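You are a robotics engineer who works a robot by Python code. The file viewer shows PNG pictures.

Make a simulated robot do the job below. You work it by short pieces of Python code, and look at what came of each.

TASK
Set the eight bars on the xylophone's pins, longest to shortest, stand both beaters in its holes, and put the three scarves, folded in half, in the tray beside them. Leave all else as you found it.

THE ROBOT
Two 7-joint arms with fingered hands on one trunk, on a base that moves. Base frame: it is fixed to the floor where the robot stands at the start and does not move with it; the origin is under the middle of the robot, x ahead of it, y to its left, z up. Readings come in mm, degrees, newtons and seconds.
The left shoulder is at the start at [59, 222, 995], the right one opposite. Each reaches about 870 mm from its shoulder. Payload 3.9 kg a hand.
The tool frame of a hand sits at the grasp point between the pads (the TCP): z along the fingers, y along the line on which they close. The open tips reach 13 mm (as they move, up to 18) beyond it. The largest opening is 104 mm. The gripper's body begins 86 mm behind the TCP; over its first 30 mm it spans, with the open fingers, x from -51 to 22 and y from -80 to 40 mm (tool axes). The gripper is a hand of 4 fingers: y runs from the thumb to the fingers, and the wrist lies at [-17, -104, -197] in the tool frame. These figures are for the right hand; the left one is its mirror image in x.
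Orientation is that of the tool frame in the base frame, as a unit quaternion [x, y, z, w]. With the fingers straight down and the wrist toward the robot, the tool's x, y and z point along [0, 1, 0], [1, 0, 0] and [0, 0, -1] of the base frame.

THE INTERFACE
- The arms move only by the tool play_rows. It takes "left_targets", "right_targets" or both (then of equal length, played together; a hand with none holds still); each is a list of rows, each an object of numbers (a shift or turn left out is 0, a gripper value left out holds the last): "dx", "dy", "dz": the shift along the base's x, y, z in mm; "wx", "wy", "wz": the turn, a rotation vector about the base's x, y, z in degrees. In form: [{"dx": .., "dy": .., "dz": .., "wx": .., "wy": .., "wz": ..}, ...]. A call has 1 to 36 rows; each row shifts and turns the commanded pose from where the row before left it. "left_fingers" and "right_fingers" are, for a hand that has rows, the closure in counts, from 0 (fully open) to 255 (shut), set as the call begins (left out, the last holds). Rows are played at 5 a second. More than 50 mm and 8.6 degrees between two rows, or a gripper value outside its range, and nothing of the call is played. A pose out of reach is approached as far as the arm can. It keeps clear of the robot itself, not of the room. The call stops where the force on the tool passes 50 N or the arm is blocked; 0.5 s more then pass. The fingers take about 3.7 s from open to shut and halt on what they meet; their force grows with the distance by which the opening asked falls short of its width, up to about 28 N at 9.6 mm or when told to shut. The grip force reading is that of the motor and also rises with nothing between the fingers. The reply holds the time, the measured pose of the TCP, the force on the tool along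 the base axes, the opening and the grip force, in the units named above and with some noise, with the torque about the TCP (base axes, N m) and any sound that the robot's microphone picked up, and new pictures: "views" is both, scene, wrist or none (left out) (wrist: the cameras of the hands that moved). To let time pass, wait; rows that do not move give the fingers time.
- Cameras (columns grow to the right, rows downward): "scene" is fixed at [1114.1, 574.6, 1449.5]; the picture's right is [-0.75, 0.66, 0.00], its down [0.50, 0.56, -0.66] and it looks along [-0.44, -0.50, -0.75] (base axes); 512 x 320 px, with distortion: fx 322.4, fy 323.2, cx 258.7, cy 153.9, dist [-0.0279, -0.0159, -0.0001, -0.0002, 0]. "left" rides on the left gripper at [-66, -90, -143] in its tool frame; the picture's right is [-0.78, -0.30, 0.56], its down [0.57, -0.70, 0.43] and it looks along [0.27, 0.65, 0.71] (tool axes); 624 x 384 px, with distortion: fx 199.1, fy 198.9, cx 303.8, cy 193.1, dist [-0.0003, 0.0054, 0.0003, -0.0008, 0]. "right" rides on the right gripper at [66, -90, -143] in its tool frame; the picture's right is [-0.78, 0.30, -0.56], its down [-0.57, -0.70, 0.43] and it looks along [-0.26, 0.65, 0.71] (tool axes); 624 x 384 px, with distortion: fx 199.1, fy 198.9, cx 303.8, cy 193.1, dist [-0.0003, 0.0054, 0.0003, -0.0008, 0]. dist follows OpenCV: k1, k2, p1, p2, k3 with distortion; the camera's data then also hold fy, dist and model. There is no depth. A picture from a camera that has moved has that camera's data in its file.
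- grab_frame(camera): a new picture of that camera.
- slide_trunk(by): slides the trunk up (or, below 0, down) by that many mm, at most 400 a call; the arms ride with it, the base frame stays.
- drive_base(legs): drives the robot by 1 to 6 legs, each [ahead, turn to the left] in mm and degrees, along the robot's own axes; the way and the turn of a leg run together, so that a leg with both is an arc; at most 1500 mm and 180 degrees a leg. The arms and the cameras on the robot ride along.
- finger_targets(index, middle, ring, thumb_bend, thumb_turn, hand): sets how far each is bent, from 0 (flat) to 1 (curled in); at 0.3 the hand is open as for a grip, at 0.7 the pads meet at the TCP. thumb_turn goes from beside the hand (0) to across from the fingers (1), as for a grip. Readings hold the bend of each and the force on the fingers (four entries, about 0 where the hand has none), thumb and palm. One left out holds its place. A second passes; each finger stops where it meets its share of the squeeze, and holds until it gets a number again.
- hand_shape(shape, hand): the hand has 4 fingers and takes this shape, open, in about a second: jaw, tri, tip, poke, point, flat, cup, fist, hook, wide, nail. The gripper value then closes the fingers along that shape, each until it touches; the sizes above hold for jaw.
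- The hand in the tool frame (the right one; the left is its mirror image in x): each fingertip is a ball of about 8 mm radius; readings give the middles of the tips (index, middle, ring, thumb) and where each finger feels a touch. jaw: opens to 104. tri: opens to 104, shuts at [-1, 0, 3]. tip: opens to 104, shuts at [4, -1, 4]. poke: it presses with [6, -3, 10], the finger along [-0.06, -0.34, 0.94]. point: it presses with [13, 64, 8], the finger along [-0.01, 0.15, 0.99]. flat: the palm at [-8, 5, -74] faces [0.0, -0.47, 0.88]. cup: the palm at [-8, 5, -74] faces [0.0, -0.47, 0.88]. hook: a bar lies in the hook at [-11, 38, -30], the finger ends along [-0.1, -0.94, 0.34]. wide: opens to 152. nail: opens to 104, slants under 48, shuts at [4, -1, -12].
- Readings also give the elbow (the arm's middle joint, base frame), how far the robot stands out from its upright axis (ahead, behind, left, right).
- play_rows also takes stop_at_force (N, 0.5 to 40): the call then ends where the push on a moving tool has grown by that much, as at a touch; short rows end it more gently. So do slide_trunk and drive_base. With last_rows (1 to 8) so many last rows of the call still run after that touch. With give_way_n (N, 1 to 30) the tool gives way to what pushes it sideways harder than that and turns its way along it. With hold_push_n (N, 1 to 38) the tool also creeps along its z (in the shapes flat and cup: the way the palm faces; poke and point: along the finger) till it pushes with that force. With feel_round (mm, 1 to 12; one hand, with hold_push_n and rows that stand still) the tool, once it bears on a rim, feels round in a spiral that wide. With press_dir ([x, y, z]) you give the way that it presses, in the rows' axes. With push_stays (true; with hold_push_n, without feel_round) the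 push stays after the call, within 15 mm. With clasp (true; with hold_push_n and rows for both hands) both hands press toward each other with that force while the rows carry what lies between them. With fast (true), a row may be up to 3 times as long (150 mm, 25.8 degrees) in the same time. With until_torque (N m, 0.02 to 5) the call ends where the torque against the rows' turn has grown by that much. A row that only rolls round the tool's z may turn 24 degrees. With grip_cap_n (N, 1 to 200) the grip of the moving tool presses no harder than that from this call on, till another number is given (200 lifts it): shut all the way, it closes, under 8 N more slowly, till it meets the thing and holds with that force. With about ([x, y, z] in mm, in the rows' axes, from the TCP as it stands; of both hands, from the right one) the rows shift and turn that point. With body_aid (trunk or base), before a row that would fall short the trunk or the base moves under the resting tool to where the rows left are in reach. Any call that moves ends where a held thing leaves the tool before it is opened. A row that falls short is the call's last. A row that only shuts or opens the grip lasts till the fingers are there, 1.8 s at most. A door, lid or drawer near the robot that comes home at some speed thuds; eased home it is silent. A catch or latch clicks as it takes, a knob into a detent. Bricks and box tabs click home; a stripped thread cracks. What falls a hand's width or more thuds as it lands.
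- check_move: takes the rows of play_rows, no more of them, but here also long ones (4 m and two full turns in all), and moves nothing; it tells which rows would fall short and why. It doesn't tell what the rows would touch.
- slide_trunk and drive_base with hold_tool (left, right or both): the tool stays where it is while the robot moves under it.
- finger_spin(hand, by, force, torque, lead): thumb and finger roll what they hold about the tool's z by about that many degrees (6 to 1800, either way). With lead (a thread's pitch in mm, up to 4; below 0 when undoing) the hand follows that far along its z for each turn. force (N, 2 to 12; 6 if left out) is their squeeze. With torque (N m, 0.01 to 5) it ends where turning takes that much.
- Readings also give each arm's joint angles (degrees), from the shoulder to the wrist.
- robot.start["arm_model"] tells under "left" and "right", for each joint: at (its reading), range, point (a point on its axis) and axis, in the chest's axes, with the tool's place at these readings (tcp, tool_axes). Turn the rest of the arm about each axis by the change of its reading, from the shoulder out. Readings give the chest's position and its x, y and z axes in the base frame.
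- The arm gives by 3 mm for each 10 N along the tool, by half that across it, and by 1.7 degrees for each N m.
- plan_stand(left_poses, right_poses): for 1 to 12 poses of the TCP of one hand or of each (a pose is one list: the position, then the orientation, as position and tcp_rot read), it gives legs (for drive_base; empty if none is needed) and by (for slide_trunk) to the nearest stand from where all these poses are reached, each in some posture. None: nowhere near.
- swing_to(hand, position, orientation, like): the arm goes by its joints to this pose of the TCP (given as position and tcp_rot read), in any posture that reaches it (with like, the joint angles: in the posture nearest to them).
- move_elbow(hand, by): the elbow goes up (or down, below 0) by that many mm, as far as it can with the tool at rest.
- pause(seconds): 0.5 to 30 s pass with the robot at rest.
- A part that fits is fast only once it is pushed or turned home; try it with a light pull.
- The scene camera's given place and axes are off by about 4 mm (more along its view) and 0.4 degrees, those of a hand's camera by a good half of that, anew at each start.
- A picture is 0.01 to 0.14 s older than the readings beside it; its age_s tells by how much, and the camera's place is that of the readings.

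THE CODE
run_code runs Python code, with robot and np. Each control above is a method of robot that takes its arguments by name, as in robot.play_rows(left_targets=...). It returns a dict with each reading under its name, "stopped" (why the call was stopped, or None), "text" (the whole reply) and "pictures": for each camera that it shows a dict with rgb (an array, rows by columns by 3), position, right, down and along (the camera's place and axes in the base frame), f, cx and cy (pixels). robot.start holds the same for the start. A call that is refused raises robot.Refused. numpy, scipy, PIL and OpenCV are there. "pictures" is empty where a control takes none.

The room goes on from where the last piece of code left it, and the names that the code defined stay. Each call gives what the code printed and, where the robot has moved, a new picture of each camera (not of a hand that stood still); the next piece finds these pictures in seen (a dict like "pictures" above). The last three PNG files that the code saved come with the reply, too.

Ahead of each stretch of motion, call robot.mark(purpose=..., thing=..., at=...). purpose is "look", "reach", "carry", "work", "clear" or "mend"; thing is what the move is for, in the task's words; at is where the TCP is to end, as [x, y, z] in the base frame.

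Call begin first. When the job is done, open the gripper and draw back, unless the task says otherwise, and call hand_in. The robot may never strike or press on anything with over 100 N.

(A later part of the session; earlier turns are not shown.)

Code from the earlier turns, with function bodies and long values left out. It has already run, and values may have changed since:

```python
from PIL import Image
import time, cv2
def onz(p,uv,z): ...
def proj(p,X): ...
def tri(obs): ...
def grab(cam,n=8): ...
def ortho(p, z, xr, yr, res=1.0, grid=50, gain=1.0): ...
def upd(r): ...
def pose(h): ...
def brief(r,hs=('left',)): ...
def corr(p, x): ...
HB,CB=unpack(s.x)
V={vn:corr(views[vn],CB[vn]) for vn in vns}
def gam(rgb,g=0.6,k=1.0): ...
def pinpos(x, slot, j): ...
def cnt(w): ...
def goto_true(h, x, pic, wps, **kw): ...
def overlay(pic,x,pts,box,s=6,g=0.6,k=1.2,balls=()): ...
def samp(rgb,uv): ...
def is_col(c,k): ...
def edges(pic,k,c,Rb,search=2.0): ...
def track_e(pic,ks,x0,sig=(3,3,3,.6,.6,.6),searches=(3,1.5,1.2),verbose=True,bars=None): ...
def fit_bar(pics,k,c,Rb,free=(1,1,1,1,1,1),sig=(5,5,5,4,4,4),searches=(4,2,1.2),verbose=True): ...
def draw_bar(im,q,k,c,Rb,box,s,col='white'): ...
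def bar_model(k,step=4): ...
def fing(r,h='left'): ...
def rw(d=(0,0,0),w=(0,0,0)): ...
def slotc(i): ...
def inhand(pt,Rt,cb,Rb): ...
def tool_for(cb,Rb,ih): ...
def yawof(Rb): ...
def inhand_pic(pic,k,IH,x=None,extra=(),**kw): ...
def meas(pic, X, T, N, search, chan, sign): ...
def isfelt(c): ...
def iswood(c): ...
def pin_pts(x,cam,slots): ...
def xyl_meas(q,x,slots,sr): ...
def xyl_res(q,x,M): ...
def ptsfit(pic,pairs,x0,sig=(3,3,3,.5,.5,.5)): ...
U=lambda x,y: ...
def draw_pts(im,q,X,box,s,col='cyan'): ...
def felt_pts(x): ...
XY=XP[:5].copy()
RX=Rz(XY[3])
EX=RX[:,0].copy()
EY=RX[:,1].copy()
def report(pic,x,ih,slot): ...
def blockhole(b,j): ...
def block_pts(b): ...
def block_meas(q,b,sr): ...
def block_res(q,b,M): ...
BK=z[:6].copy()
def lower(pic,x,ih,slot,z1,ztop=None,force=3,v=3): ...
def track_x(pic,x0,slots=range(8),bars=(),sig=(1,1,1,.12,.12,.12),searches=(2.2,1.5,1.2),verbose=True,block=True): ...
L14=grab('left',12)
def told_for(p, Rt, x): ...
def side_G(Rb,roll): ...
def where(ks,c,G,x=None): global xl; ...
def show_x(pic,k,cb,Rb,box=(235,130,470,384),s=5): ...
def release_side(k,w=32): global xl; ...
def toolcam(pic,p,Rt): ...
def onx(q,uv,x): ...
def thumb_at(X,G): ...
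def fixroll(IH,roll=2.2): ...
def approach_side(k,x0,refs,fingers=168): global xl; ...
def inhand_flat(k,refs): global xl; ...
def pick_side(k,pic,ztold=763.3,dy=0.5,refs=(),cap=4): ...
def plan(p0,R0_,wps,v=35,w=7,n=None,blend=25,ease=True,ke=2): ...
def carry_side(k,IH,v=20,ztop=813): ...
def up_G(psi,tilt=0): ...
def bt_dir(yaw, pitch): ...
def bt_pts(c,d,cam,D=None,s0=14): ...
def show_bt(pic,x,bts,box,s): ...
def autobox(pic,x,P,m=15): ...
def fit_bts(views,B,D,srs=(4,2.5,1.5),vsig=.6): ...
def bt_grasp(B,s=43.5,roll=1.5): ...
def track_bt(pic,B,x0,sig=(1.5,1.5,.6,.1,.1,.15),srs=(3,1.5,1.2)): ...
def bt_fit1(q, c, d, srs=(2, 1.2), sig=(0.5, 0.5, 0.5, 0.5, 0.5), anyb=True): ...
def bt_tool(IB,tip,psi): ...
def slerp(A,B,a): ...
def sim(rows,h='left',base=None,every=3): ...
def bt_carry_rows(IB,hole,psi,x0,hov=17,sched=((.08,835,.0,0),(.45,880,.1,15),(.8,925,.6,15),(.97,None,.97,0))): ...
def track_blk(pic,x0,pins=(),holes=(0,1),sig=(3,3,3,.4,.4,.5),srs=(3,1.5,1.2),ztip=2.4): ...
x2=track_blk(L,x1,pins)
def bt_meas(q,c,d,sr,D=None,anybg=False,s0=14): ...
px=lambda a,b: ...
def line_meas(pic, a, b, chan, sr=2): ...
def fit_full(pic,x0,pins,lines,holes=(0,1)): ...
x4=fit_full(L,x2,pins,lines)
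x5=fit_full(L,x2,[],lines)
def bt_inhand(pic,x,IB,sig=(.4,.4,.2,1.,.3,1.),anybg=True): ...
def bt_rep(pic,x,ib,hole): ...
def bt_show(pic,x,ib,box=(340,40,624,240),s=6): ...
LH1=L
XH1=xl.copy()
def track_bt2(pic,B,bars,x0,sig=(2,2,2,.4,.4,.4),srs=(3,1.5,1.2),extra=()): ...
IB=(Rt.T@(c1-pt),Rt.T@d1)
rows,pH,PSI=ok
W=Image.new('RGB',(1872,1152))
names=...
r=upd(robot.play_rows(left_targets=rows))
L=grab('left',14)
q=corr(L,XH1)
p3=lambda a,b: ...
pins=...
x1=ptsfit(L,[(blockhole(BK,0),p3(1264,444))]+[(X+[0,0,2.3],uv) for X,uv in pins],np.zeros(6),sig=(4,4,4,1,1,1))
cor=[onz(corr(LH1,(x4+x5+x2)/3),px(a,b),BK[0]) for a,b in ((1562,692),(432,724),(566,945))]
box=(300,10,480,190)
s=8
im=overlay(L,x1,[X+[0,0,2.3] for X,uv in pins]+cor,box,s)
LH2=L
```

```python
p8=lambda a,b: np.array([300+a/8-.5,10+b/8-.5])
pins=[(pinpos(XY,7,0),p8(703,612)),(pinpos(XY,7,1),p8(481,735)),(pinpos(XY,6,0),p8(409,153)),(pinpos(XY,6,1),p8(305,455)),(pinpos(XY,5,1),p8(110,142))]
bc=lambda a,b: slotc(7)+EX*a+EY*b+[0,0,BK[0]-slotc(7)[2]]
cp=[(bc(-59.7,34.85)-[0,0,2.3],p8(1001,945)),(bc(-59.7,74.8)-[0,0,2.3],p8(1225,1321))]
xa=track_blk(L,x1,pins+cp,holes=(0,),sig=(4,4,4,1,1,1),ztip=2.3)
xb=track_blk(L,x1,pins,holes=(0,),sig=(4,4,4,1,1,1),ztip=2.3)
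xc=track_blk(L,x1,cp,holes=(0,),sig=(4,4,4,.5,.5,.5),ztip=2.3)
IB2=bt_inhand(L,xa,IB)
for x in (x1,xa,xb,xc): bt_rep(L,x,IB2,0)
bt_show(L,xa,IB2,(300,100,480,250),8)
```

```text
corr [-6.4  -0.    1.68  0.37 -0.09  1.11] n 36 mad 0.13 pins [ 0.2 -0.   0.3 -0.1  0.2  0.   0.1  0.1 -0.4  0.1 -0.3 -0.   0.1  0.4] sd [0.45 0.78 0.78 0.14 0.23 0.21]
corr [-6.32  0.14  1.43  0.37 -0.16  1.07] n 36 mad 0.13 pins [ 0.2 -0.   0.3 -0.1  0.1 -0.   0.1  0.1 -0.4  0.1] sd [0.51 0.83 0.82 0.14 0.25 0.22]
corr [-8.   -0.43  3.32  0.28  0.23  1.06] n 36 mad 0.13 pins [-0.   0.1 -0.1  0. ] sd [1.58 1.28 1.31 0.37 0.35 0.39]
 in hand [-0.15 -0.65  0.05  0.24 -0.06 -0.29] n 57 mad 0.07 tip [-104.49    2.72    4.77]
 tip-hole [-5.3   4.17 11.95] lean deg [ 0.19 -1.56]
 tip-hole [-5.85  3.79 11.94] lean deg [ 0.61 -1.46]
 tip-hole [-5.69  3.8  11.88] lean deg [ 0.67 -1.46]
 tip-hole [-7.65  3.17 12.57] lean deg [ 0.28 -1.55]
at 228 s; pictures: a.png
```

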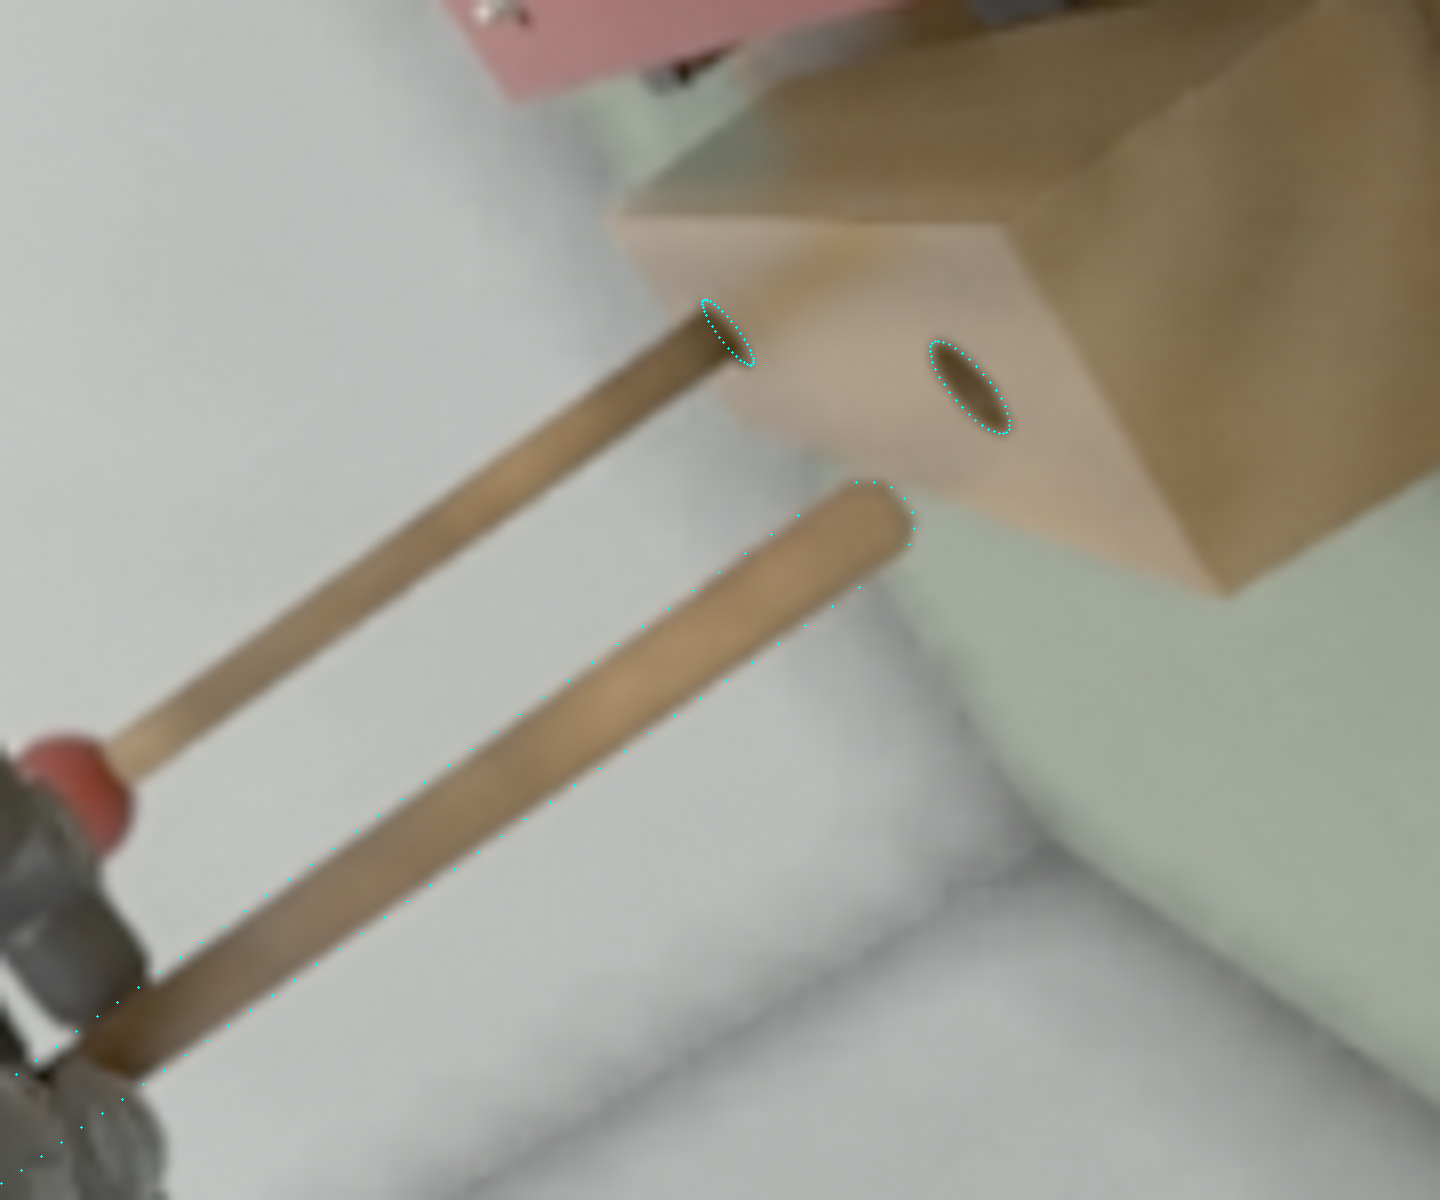

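```python
r=upd(robot.move_elbow(hand='left',by=70)); brief(r); fing(r)
L=grab('left',14)
def refind(pic0,x0,pic1,x1,pts,w=5,sr=4):
    # follow picture points from pic0 to pic1 by patch matching (guided by the predicted shift)
    out=[]; g0=np.asarray(pic0['rgb'],np.float32); g1=np.asarray(pic1['rgb'],np.float32)
    for X,uv in pts:
        pr=uv+proj(corr(pic1,x1),X)-proj(corr(pic0,x0),X)
        if not(8<pr[0]<616 and 8<pr[1]<376): continue
        up=lambda g,c,h: cv2.resize(cv2.getRectSubPix(g,(2*h+1,2*h+1),(float(c[0]),float(c[1]))),None,fx=5,fy=5,interpolation=cv2.INTER_CUBIC)
        m=cv2.matchTemplate(up(g1,pr,w+sr),up(g0,uv,w),cv2.TM_CCOEFF_NORMED); _,mx,_,loc=cv2.minMaxLoc(m)
        if mx>.7: out.append((X,pr+np.array(loc)/5-sr))
    return out
pins2=refind(LH2,xa,L,xa,pins+cp,sr=7); print(len(pins2))
xn=ptsfit(L,[(X+[0,0,2.3],uv) for X,uv in pins2],xa,sig=(3,3,3,.6,.6,.6))
xl=track_blk(L,xn,pins2,holes=(0,),sig=(2,2,2,.5,.5,.5),ztip=2.3); IB3=bt_inhand(L,xl,IB2,sig=(.4,.3,.1,.5,.2,1)); pt,Rt=bt_rep(L,xl,IB3,0); bt_show(L,xl,IB3,(300,100,480,250),8)
```

```text
t 229.3 stopped None
 left p [994.1 766.2 907. ] F [ 0.3 -0.1  1. ] T [-0.08  0.16  0.04] w 3.8 g 5.0 q [ -46.   41.   40.  132. -161.   16.  131.] elb [442. 691. 917.]
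 ff [2.9, 2.0, 0.1, 0.0, 5.2, 0.0] tips [[-8.3, 10.3, 4.5], [11.0, 10.1, 4.2], [29.7, -5.1, -63.0], [-0.2, -10.0, 2.6]] touch [[-7.5, 5.2, 6.3], [11.1, 3.9, 5.9], None, [0.4, -4.2, 4.7]]
7
pts [-6.43  0.06  2.13  0.37 -0.08  1.09] [[0.2, -0.1], [0.2, 0.0], [0.1, 0.1], [0.0, 0.0], [-0.3, -0.0], [-0.3, -0.1], [0.1, 0.1]]
corr [-6.35 -0.01  1.93  0.41 -0.15  1.09] n 36 mad 0.11 pins [ 0.2 -0.   0.3  0.   0.1  0.1  0.1  0.  -0.2 -0.  -0.2 -0.   0.2  0.2] sd [0.44 0.68 0.67 0.13 0.2  0.18]
 in hand [-0.08 -0.08  0.    0.19 -0.03 -0.3 ] n 58 mad 0.07 tip [-104.55    2.99    4.72]
 tip-hole [-5.77  3.54 12.32] lean deg [ 0.79 -1.56]
at 229 s; pictures: scene, a.png
```

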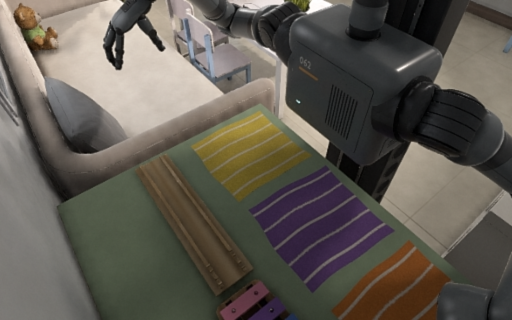

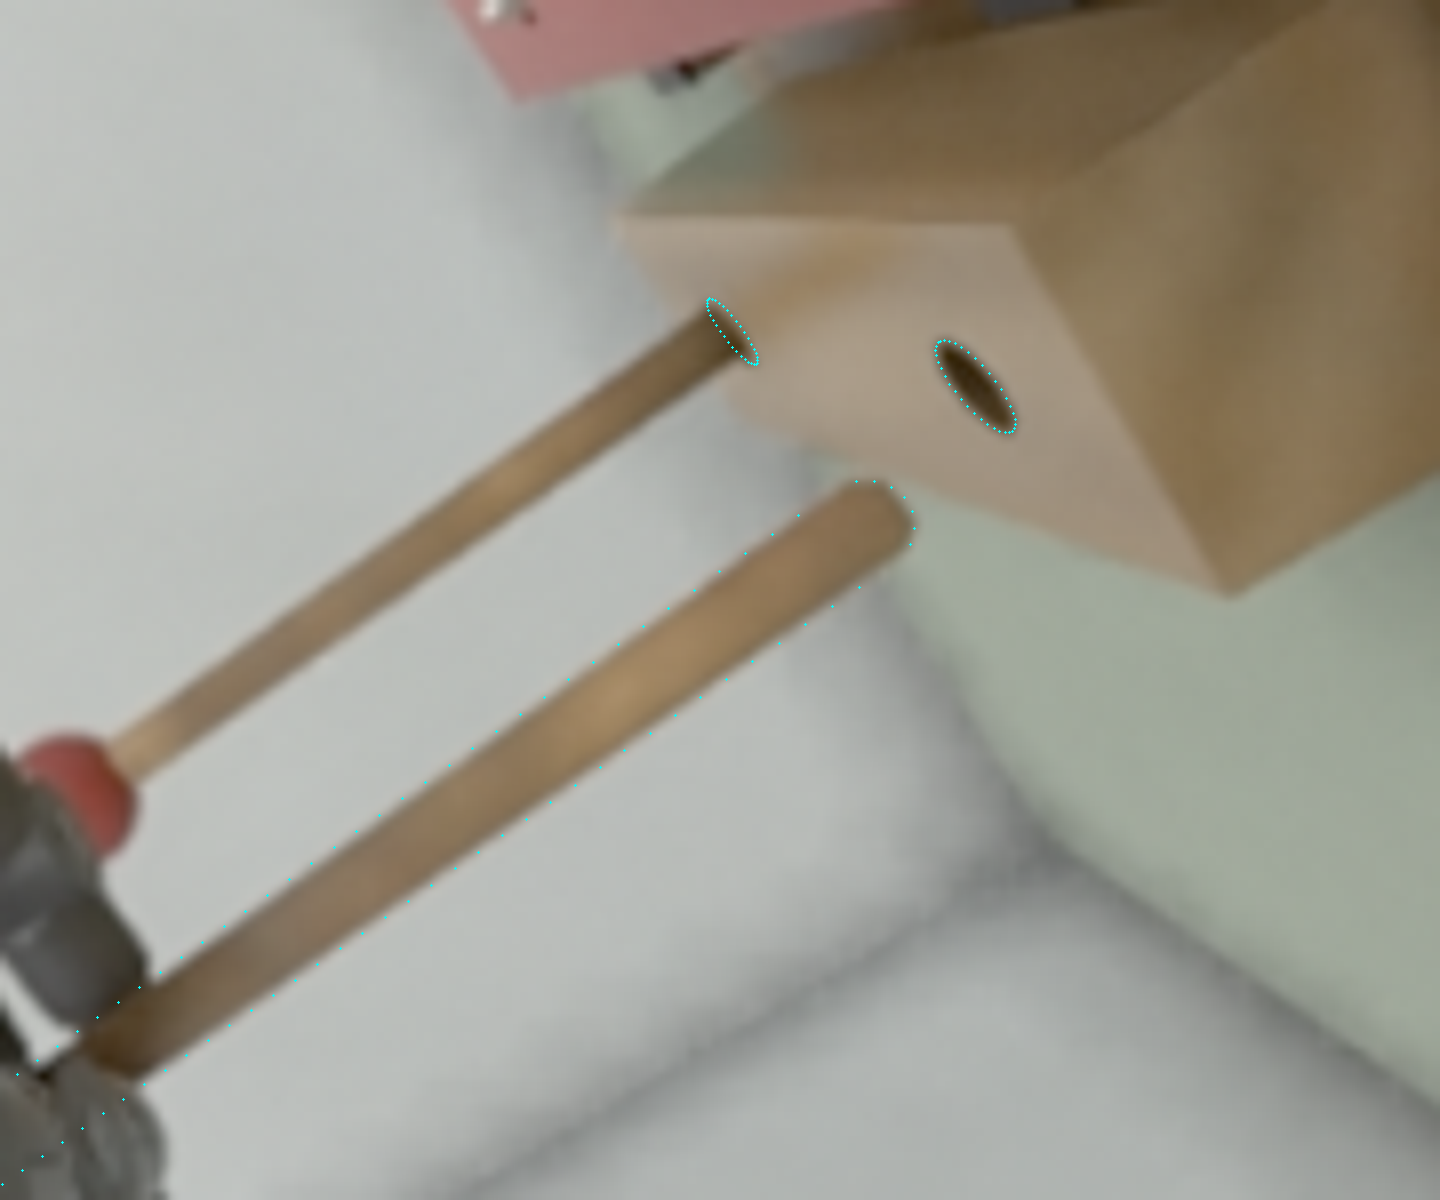

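```python
LH3=L; XH3=xl.copy()
pa,Ga=bt_tool(IB3,blockhole(BK,0)+[0,0,7],51); pb=pa-[0,0,4]
rows=plan(pt,Rt,[(pa,Ga),(pb,Ga)],v=5,w=1.2,blend=2)
t=robot.check_move(left_targets=rows+[rw((0,0,-4))]*9)['text']; print(t[:300])
if t.startswith('every'):
    r=upd(robot.play_rows(left_targets=rows,stop_at_force=3)); brief(r); fing(r)
    L=grab('left',14); pins3=refind(LH3,XH3,L,XH3,pins2,sr=4); print(len(pins3))
    xl=track_blk(L,XH3,pins3,holes=(0,),sig=(1,1,1,.2,.2,.2),ztip=2.3); IB3=bt_inhand(L,xl,IB3,sig=(.4,.3,.1,.5,.2,1)); pt,Rt=bt_rep(L,xl,IB3,0); bt_show(L,xl,IB3,(330,100,480,230),9)
```

```text
every row is in reach
left fingertips at the last pose, as now bent (base frame): [[1011.0, 756.0, 854.0], [1012.0, 756.0, 873.0], [958.0, 714.0, 893.0], [996.0, 768.0, 862.0]]
t 230.9 stopped None
 left p [1001.6  759.6  898.1] F [0.2 0.  0.9] T [-0.07  0.15  0.02] w 3.8 g 5.0 q [ -42.   36.   38.  130. -154.   16.  117.] elb [452. 676. 890.]
 ff [3.0, 2.0, 0.0, 0.0, 5.2, 0.0] tips [[-8.3, 10.3, 4.5], [11.0, 10.1, 4.2], [29.7, -5.1, -63.0], [-0.2, -10.0, 2.6]] touch [[-8.2, 4.9, 5.5], [10.4, 4.2, 6.2], None, [-0.5, -4.0, 5.1]]
7
corr [-6.2   0.18  1.58  0.36 -0.13  1.11] n 36 mad 0.07 pins [ 0.2  0.1  0.1  0.5  0.1 -0.   0.1  0.1 -0.4 -0.  -0.4  0.2 -0.   0.5] sd [0.39 0.46 0.45 0.11 0.14 0.13]
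 in hand [ 0.    0.02 -0.    0.08 -0.01 -0.29] n 53 mad 0.08 tip [-104.55    3.16    4.7 ]
 tip-hole [ 0.57 -0.36  3.01] lean deg [ 0.05 -0.25]
at 231 s; pictures: scene, left, a.png
```

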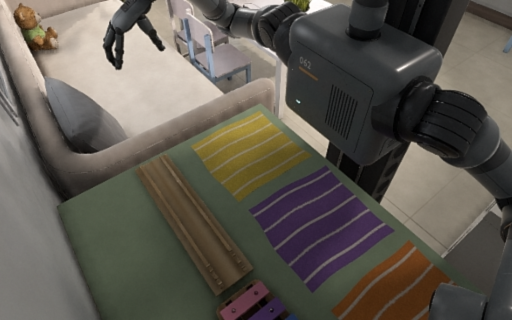

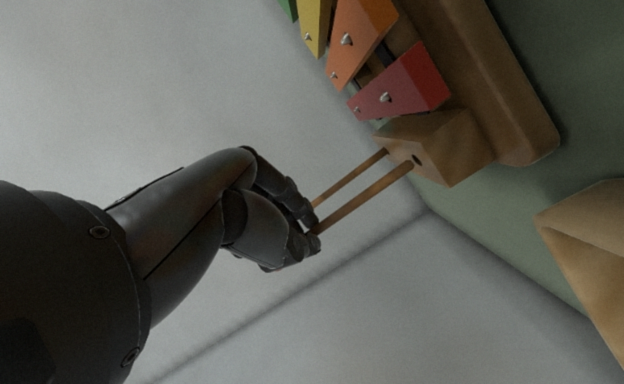

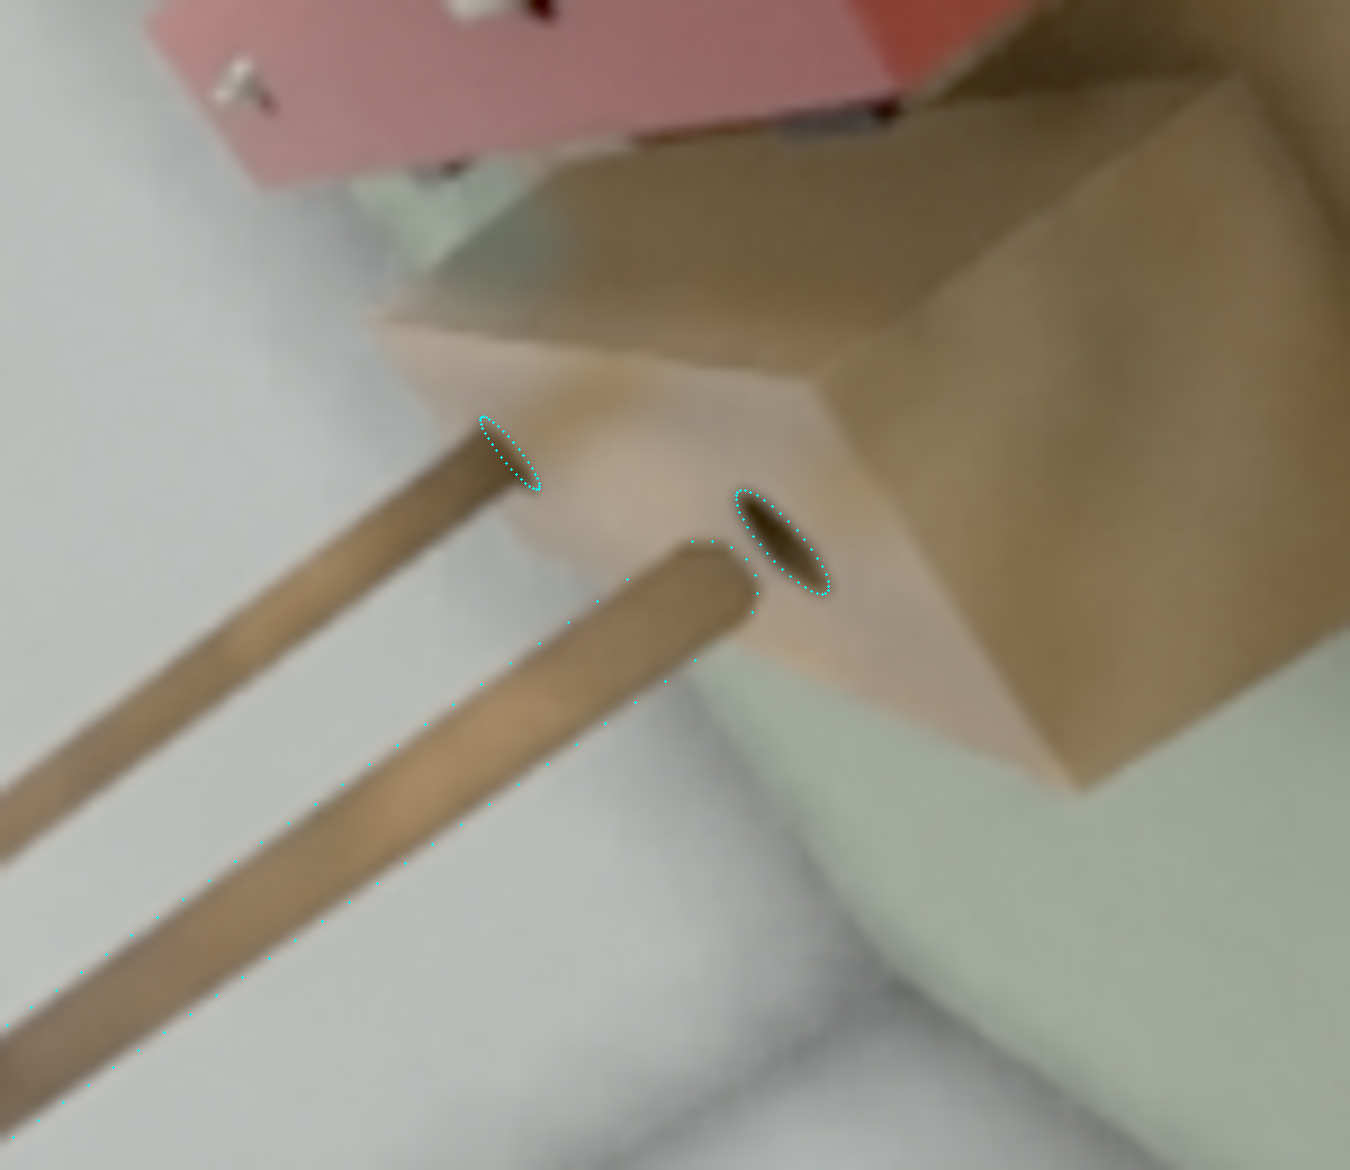

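```python
rows=[rw((-.4,.3,-2)),rw((0,0,-2)),rw((0,0,-3))]+[rw((0,0,-4))]*4
r=upd(robot.play_rows(left_targets=rows,stop_at_force=2.5)); brief(r); fing(r)
if not r['stopped'] and r['left_elbow'][2]>855:
    r=upd(robot.play_rows(left_targets=[rw((0,0,-3.5))]*2+[rw((0,0,-2.5))]*3,stop_at_force=2.5)); brief(r); fing(r)
L=grab('left',12); pt,Rt=bt_rep(L,xl,IB3,0); bt_show(L,xl,IB3,(280,90,560,300),6)
```

```text
t 232.8 stopped None
 left p [1001.3  759.9  874.8] F [ 0.6 -0.1  1.3] T [-0.1   0.2   0.07] w 3.8 g 4.6 q [ -40.   31.   34.  126. -144.   12.  100.] elb [453. 653. 868.]
 ff [2.9, 2.1, 0.1, 0.0, 5.0, 0.1] tips [[-8.3, 10.3, 4.5], [11.0, 10.1, 4.2], [29.7, -5.1, -63.0], [-0.2, -10.0, 2.6]] touch [[-8.5, 5.0, 5.9], [11.2, 3.7, 5.9], None, [-0.1, -4.0, 4.5]]
t 234.1 stopped None
 left p [1001.4  759.7  861.5] F [ 0.  -0.6  3.2] T [-0.07  0.15  0.08] w 1.9 g 5.2 q [ -39.   30.   32.  124. -142.   10.   96.] elb [453. 648. 863.]
 ff [2.4, 1.8, 0.1, 0.0, 4.1, 0.0] tips [[-8.3, 10.3, 4.5], [11.0, 10.1, 4.2], [29.7, -5.1, -63.0], [-0.2, -10.0, 2.6]] touch [[-7.8, 4.4, 5.6], [11.3, 4.2, 6.5], None, [0.6, -4.4, 6.7]]
 tip-hole [  0.58  -0.   -33.58] lean deg [ 0.16 -0.1 ]
at 234 s; pictures: scene, left, a.png
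```

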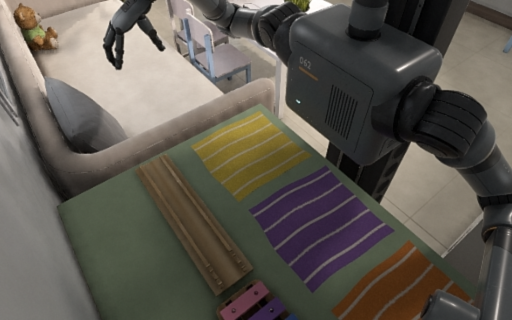

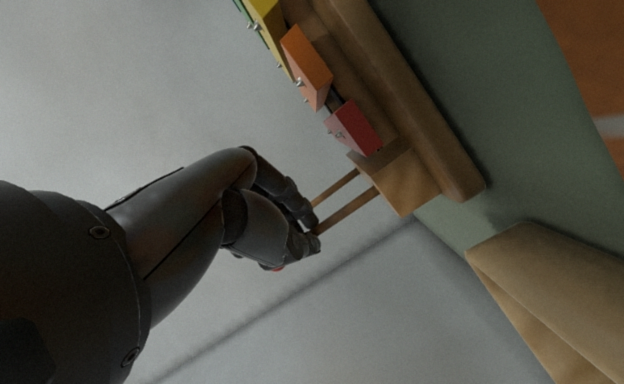

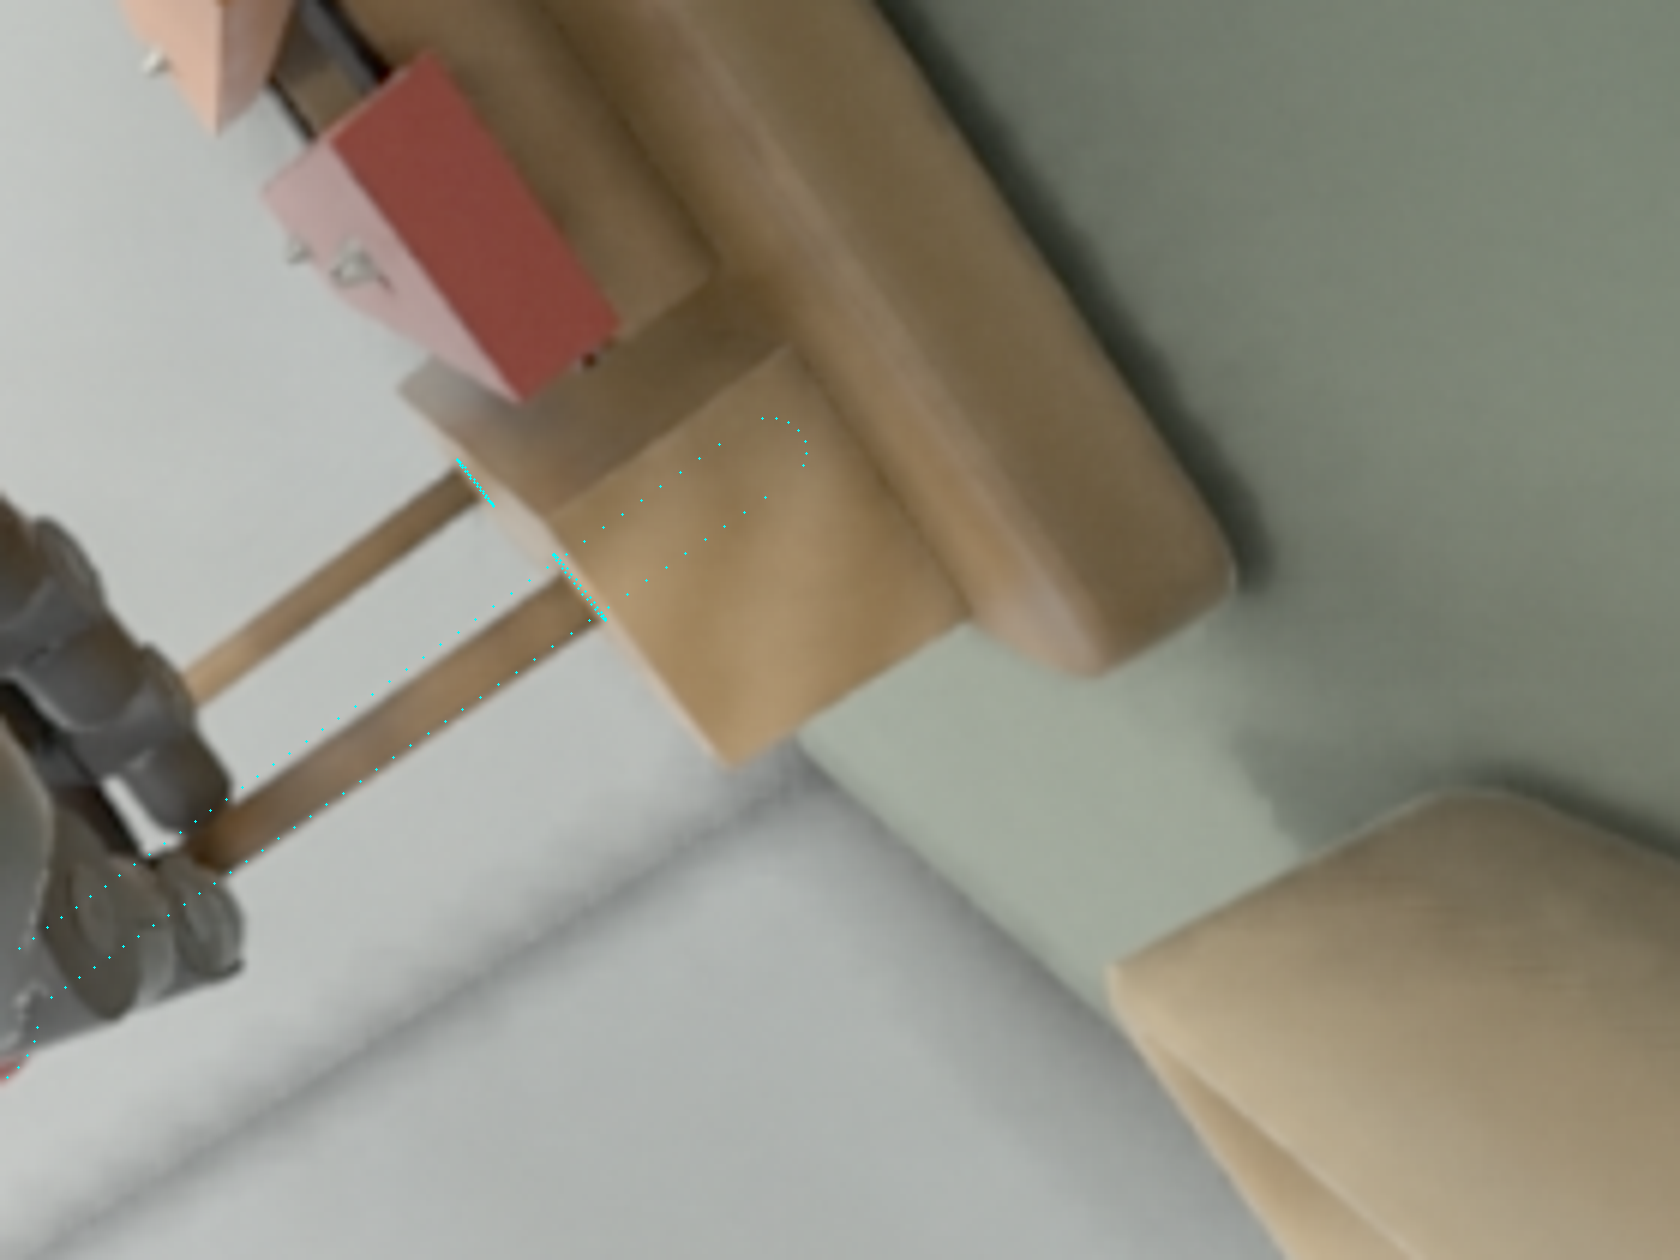

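```python
LH4=L; XH4=xl.copy()
p0,R0_=pose('left'); zt=R0_[:,2].copy(); zt[2]=0
robot.mark(purpose='clear',thing='second beater',at=[float(v) for v in p0-36*zt+[0,0,42]])
rows=[rw((0,0,.5)),rw(-1*zt+[0,0,.5]),rw(-4*zt+[0,0,2]),rw(-10*zt+[0,0,4]),rw(-12*zt+[0,0,9]),rw(-7*zt+[0,0,15]),rw(-2*zt+[0,0,11])]
print(robot.check_move(left_targets=rows)['text'][:100])
r=upd(robot.play_rows(left_targets=rows,left_fingers=cnt(26))); brief(r); fing(r)
L=grab('left',10); LH5=L; Image.fromarray(gam(L['rgb'],.6,1.2).astype(np.uint8)).resize((1248,768),Image.BICUBIC).save('a.png')
V['S1']=grab('scene',16)
```

```text
every row is in reach
left fingertips at the last pose, as now bent (base frame): [[988.0, 729.0, 89
t 236.6 stopped None
 left p [977.5 731.6 902.4] F [ 0.2 -0.4  1. ] T [-0.08  0.14  0.06] w 24.6 g 0.2 q [ -42.   23.   36.  135. -138.   17.   91.] elb [435. 619. 856.]
 ff [0.1, 0.0, 0.1, 0.1, 0.0, 0.0] tips [[-8.9, 19.4, 4.3], [10.5, 19.5, 3.9], [29.3, -7.6, -53.7], [0.2, -21.0, 3.6]] touch None
at 237 s; pictures: scene, left, a.png
```

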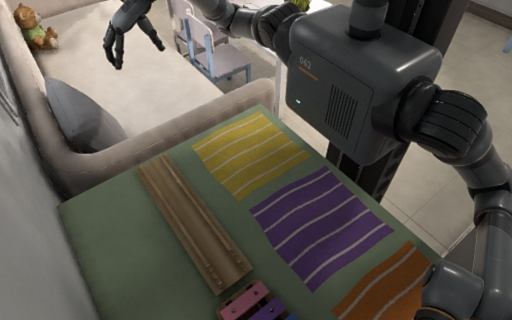

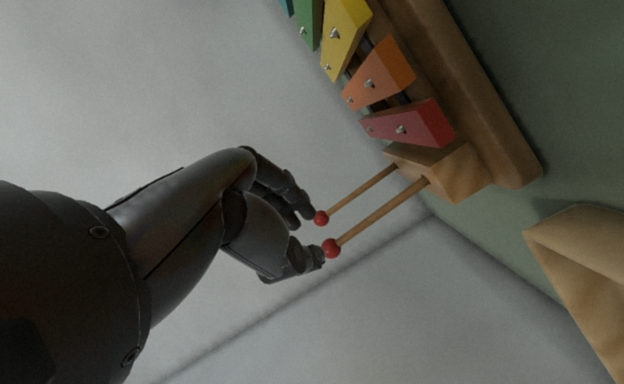

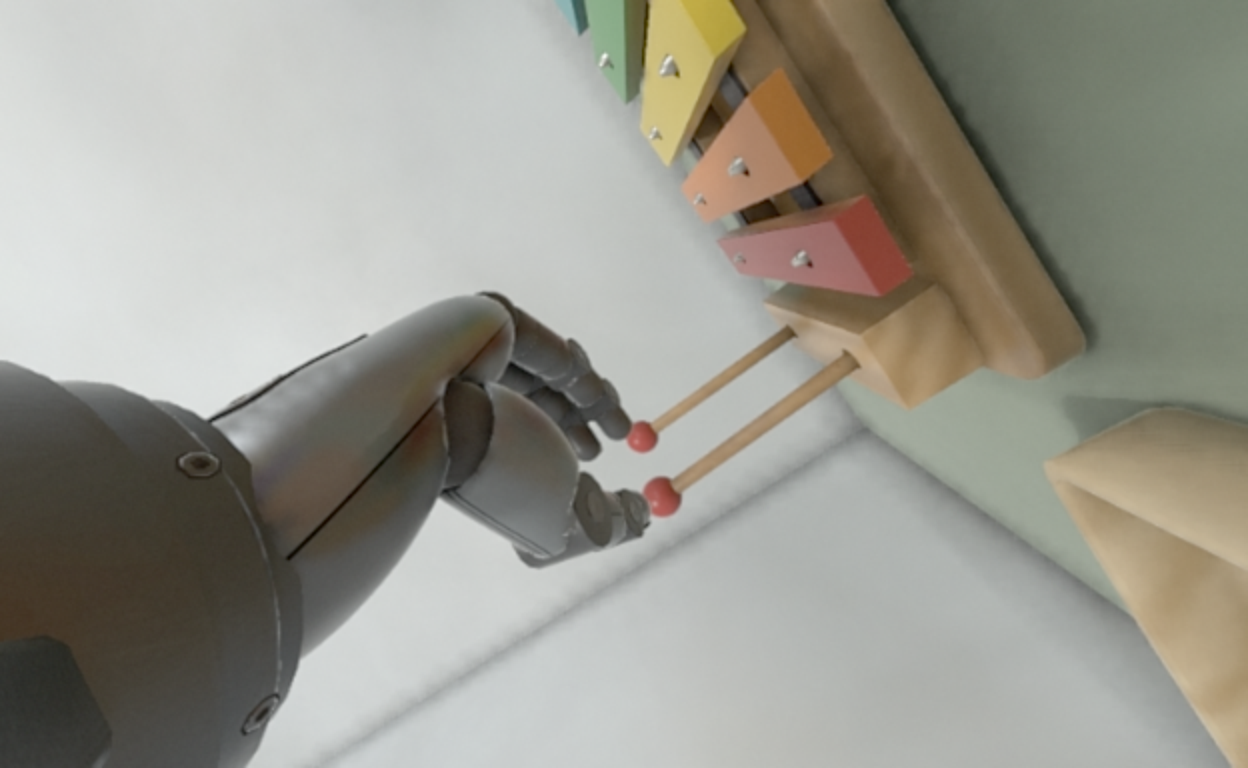

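```python
def crop(p,box,s,g=.65,k=1.15): return Image.fromarray(gam(p['rgb'],g,k).astype(np.uint8)).crop(box).resize(((box[2]-box[0])*s,(box[3]-box[1])*s),Image.BICUBIC)
W=Image.new('RGB',(1900,1300))
W.paste(crop(V['L1'],(240,70,330,170),7),(0,0)); W.paste(crop(V['R1'],(90,0,250,70),7),(650,0)); W.paste(crop(L14,(490,230,624,384),4),(0,705)); W.paste(crop(LH2,(510,140,624,384),3),(560,560)); W.paste(crop(LH4,(450,200,624,384),4),(920,560))
W.save('a.png')
for k,p in (('L1',V['L1']),('R1',V['R1']),('L14',L14),('LH2',LH2),('LH4',LH4)): print(k,p['position'])
ortho(corr(V['S1'],CB['S0']),746,(520,1000),(-80,800),0.6,50,1.6).save('b.png')
```

```text
L1 [ 200.68  376.63 1182.19]
R1 [ 484.43  126.45 1168.97]
L14 [970.6 810.1 930.6]
LH2 [832.1 714.3 844.1]
LH4 [838.2 709.5 799.5]
at 237 s; pictures: a.png, b.png
```

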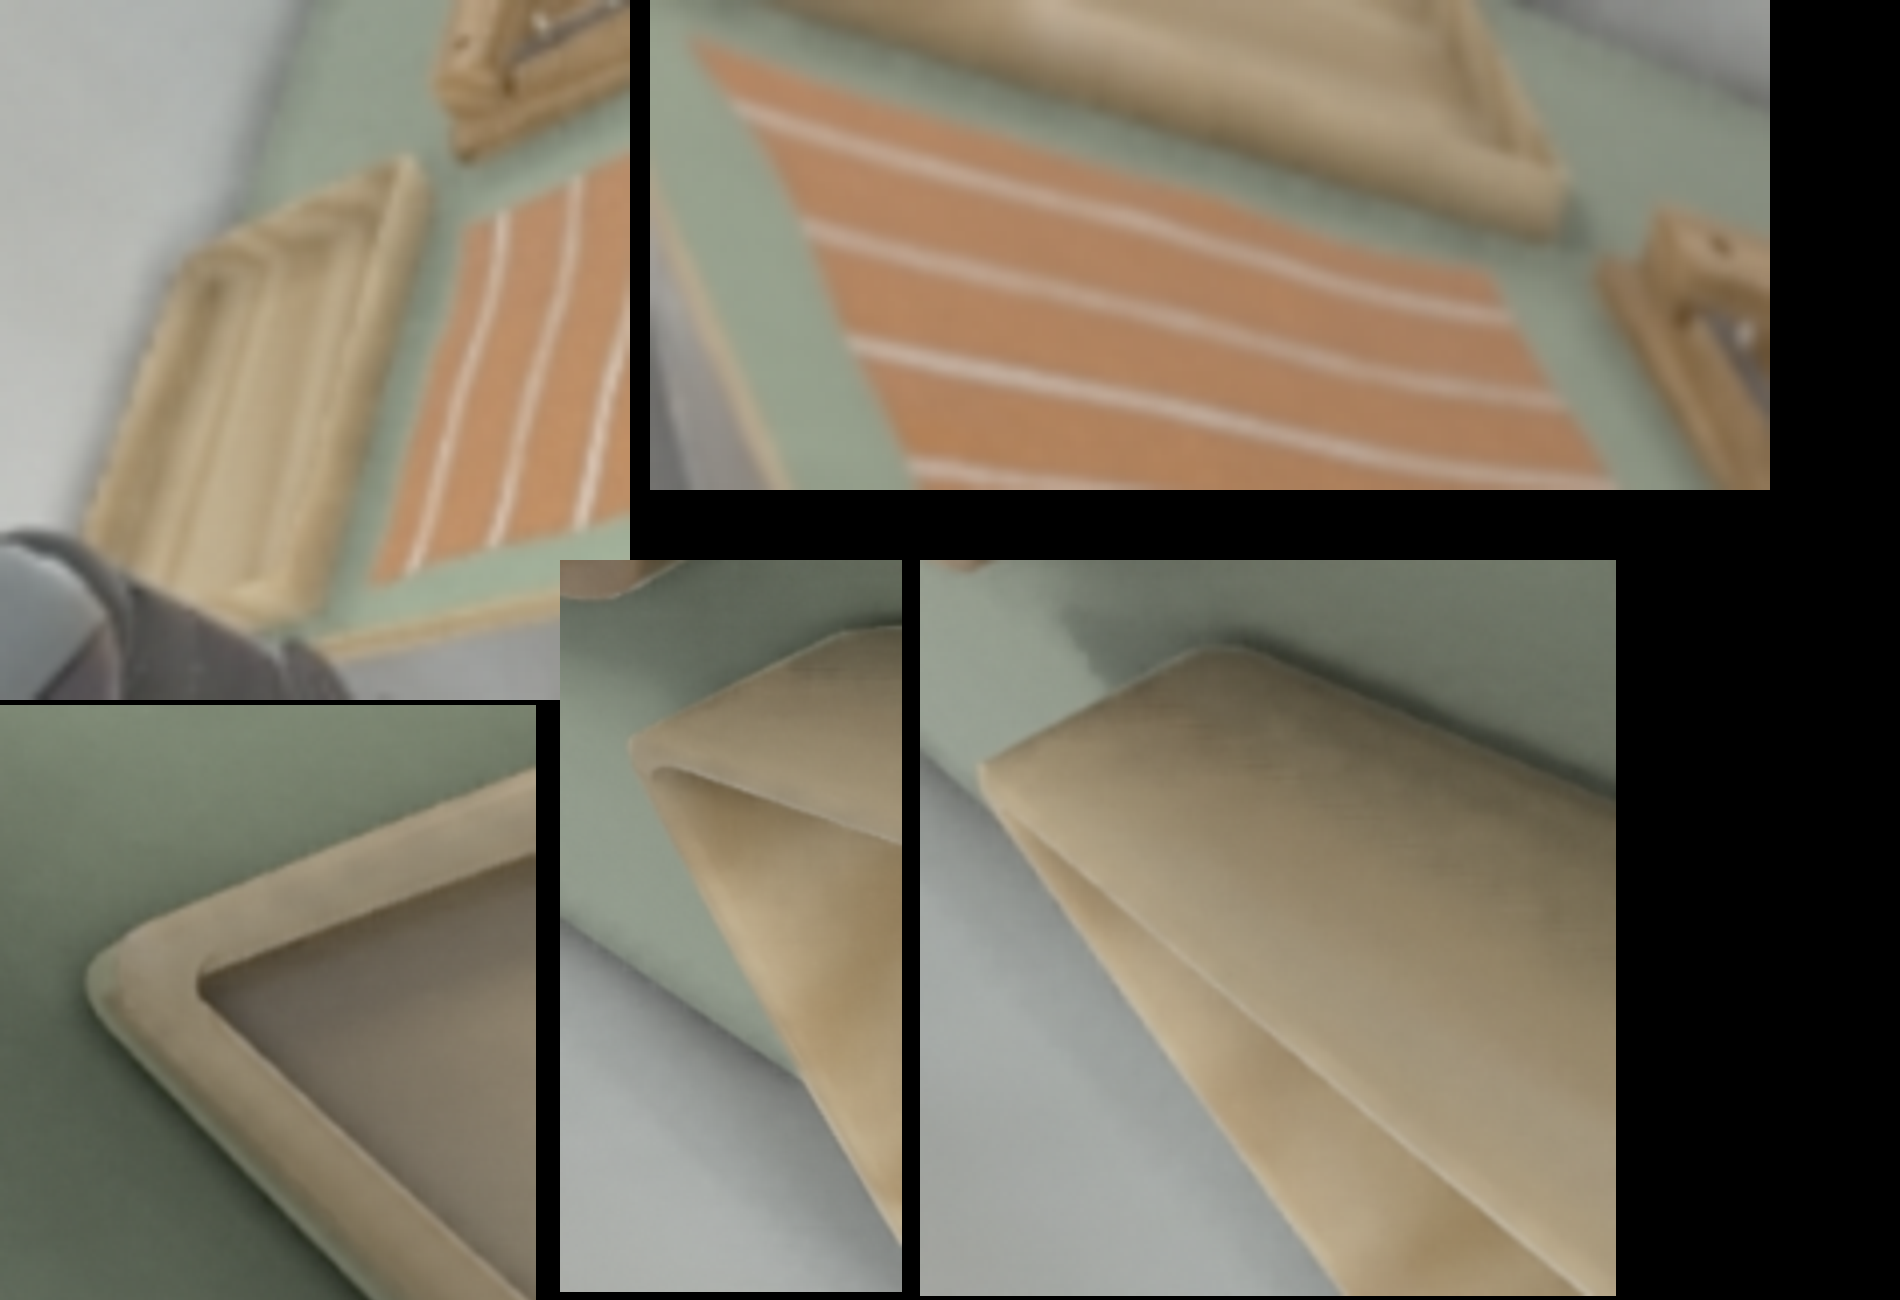

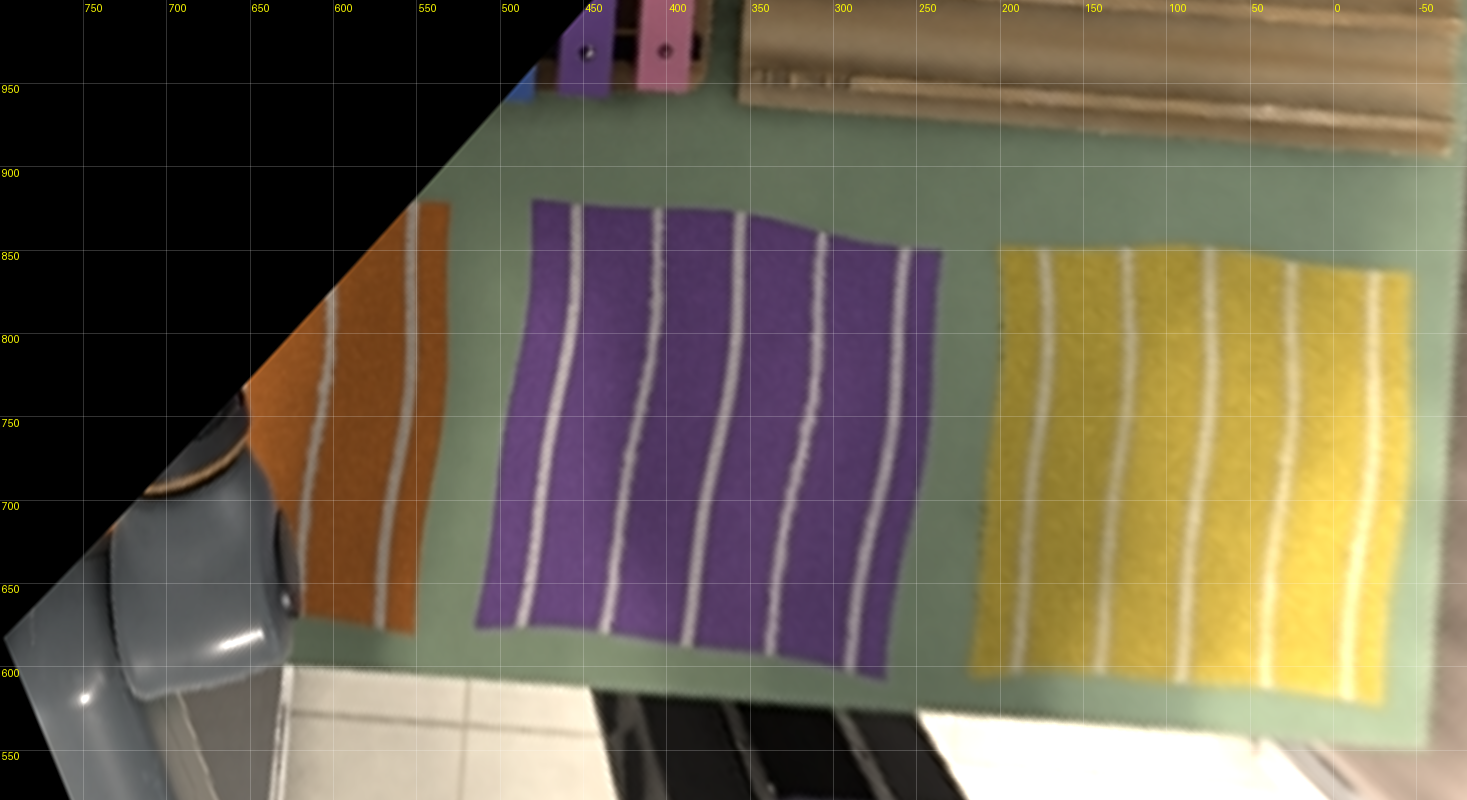

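```python
x14=track_x(L14,np.array([-1,-3,2.4,0,.4,-.5]),) if True else None
q14=corr(L14,x14); qa=corr(LH2,xa); q4=corr(LH4,XH4)
print(tri([(q14,np.array([539.5,299.5])),(qa,np.array([541.5,209.5]))]))
print(tri([(q14,np.array([522,292.])),(qa,np.array([533.5,200.2])),(q4,np.array([465,251.5]))]))
print('foot',onz(q4,np.array([450+(1225-920)/4,200+(645-560)/4]),745),onz(q4,np.array([623,200+(800-560)/4]),745),onz(qa,np.array([510+(860-560)/3,140+(628-560)/3]),745))
zr=785
ims=[ortho(p,zr,(580,1060),(740,1080),0.7,20,g) for p,g in ((V['L1'],1.),(V['R1'],1.),(q14,1.4),(qa,1.6))]
W=Image.new('RGB',(1960,690))
for i,im in enumerate(ims): W.paste(im,(490*i,0))
W.save('a.png')
```

```text
corr [-2.92 -1.56  0.54 -0.68  0.15 -0.37] n 176 53 72 [] mad 0.14
(array([937.97, 812.76, 779.98]), [0.71, 0.46])
(array([940.5 , 807.92, 778.98]), [0.57, 0.85, 0.66])
foot [943.47 811.85 745.  ] [909.17 812.15 745.  ] [942.37 809.94 745.  ]
at 237 s; pictures: a.png
```

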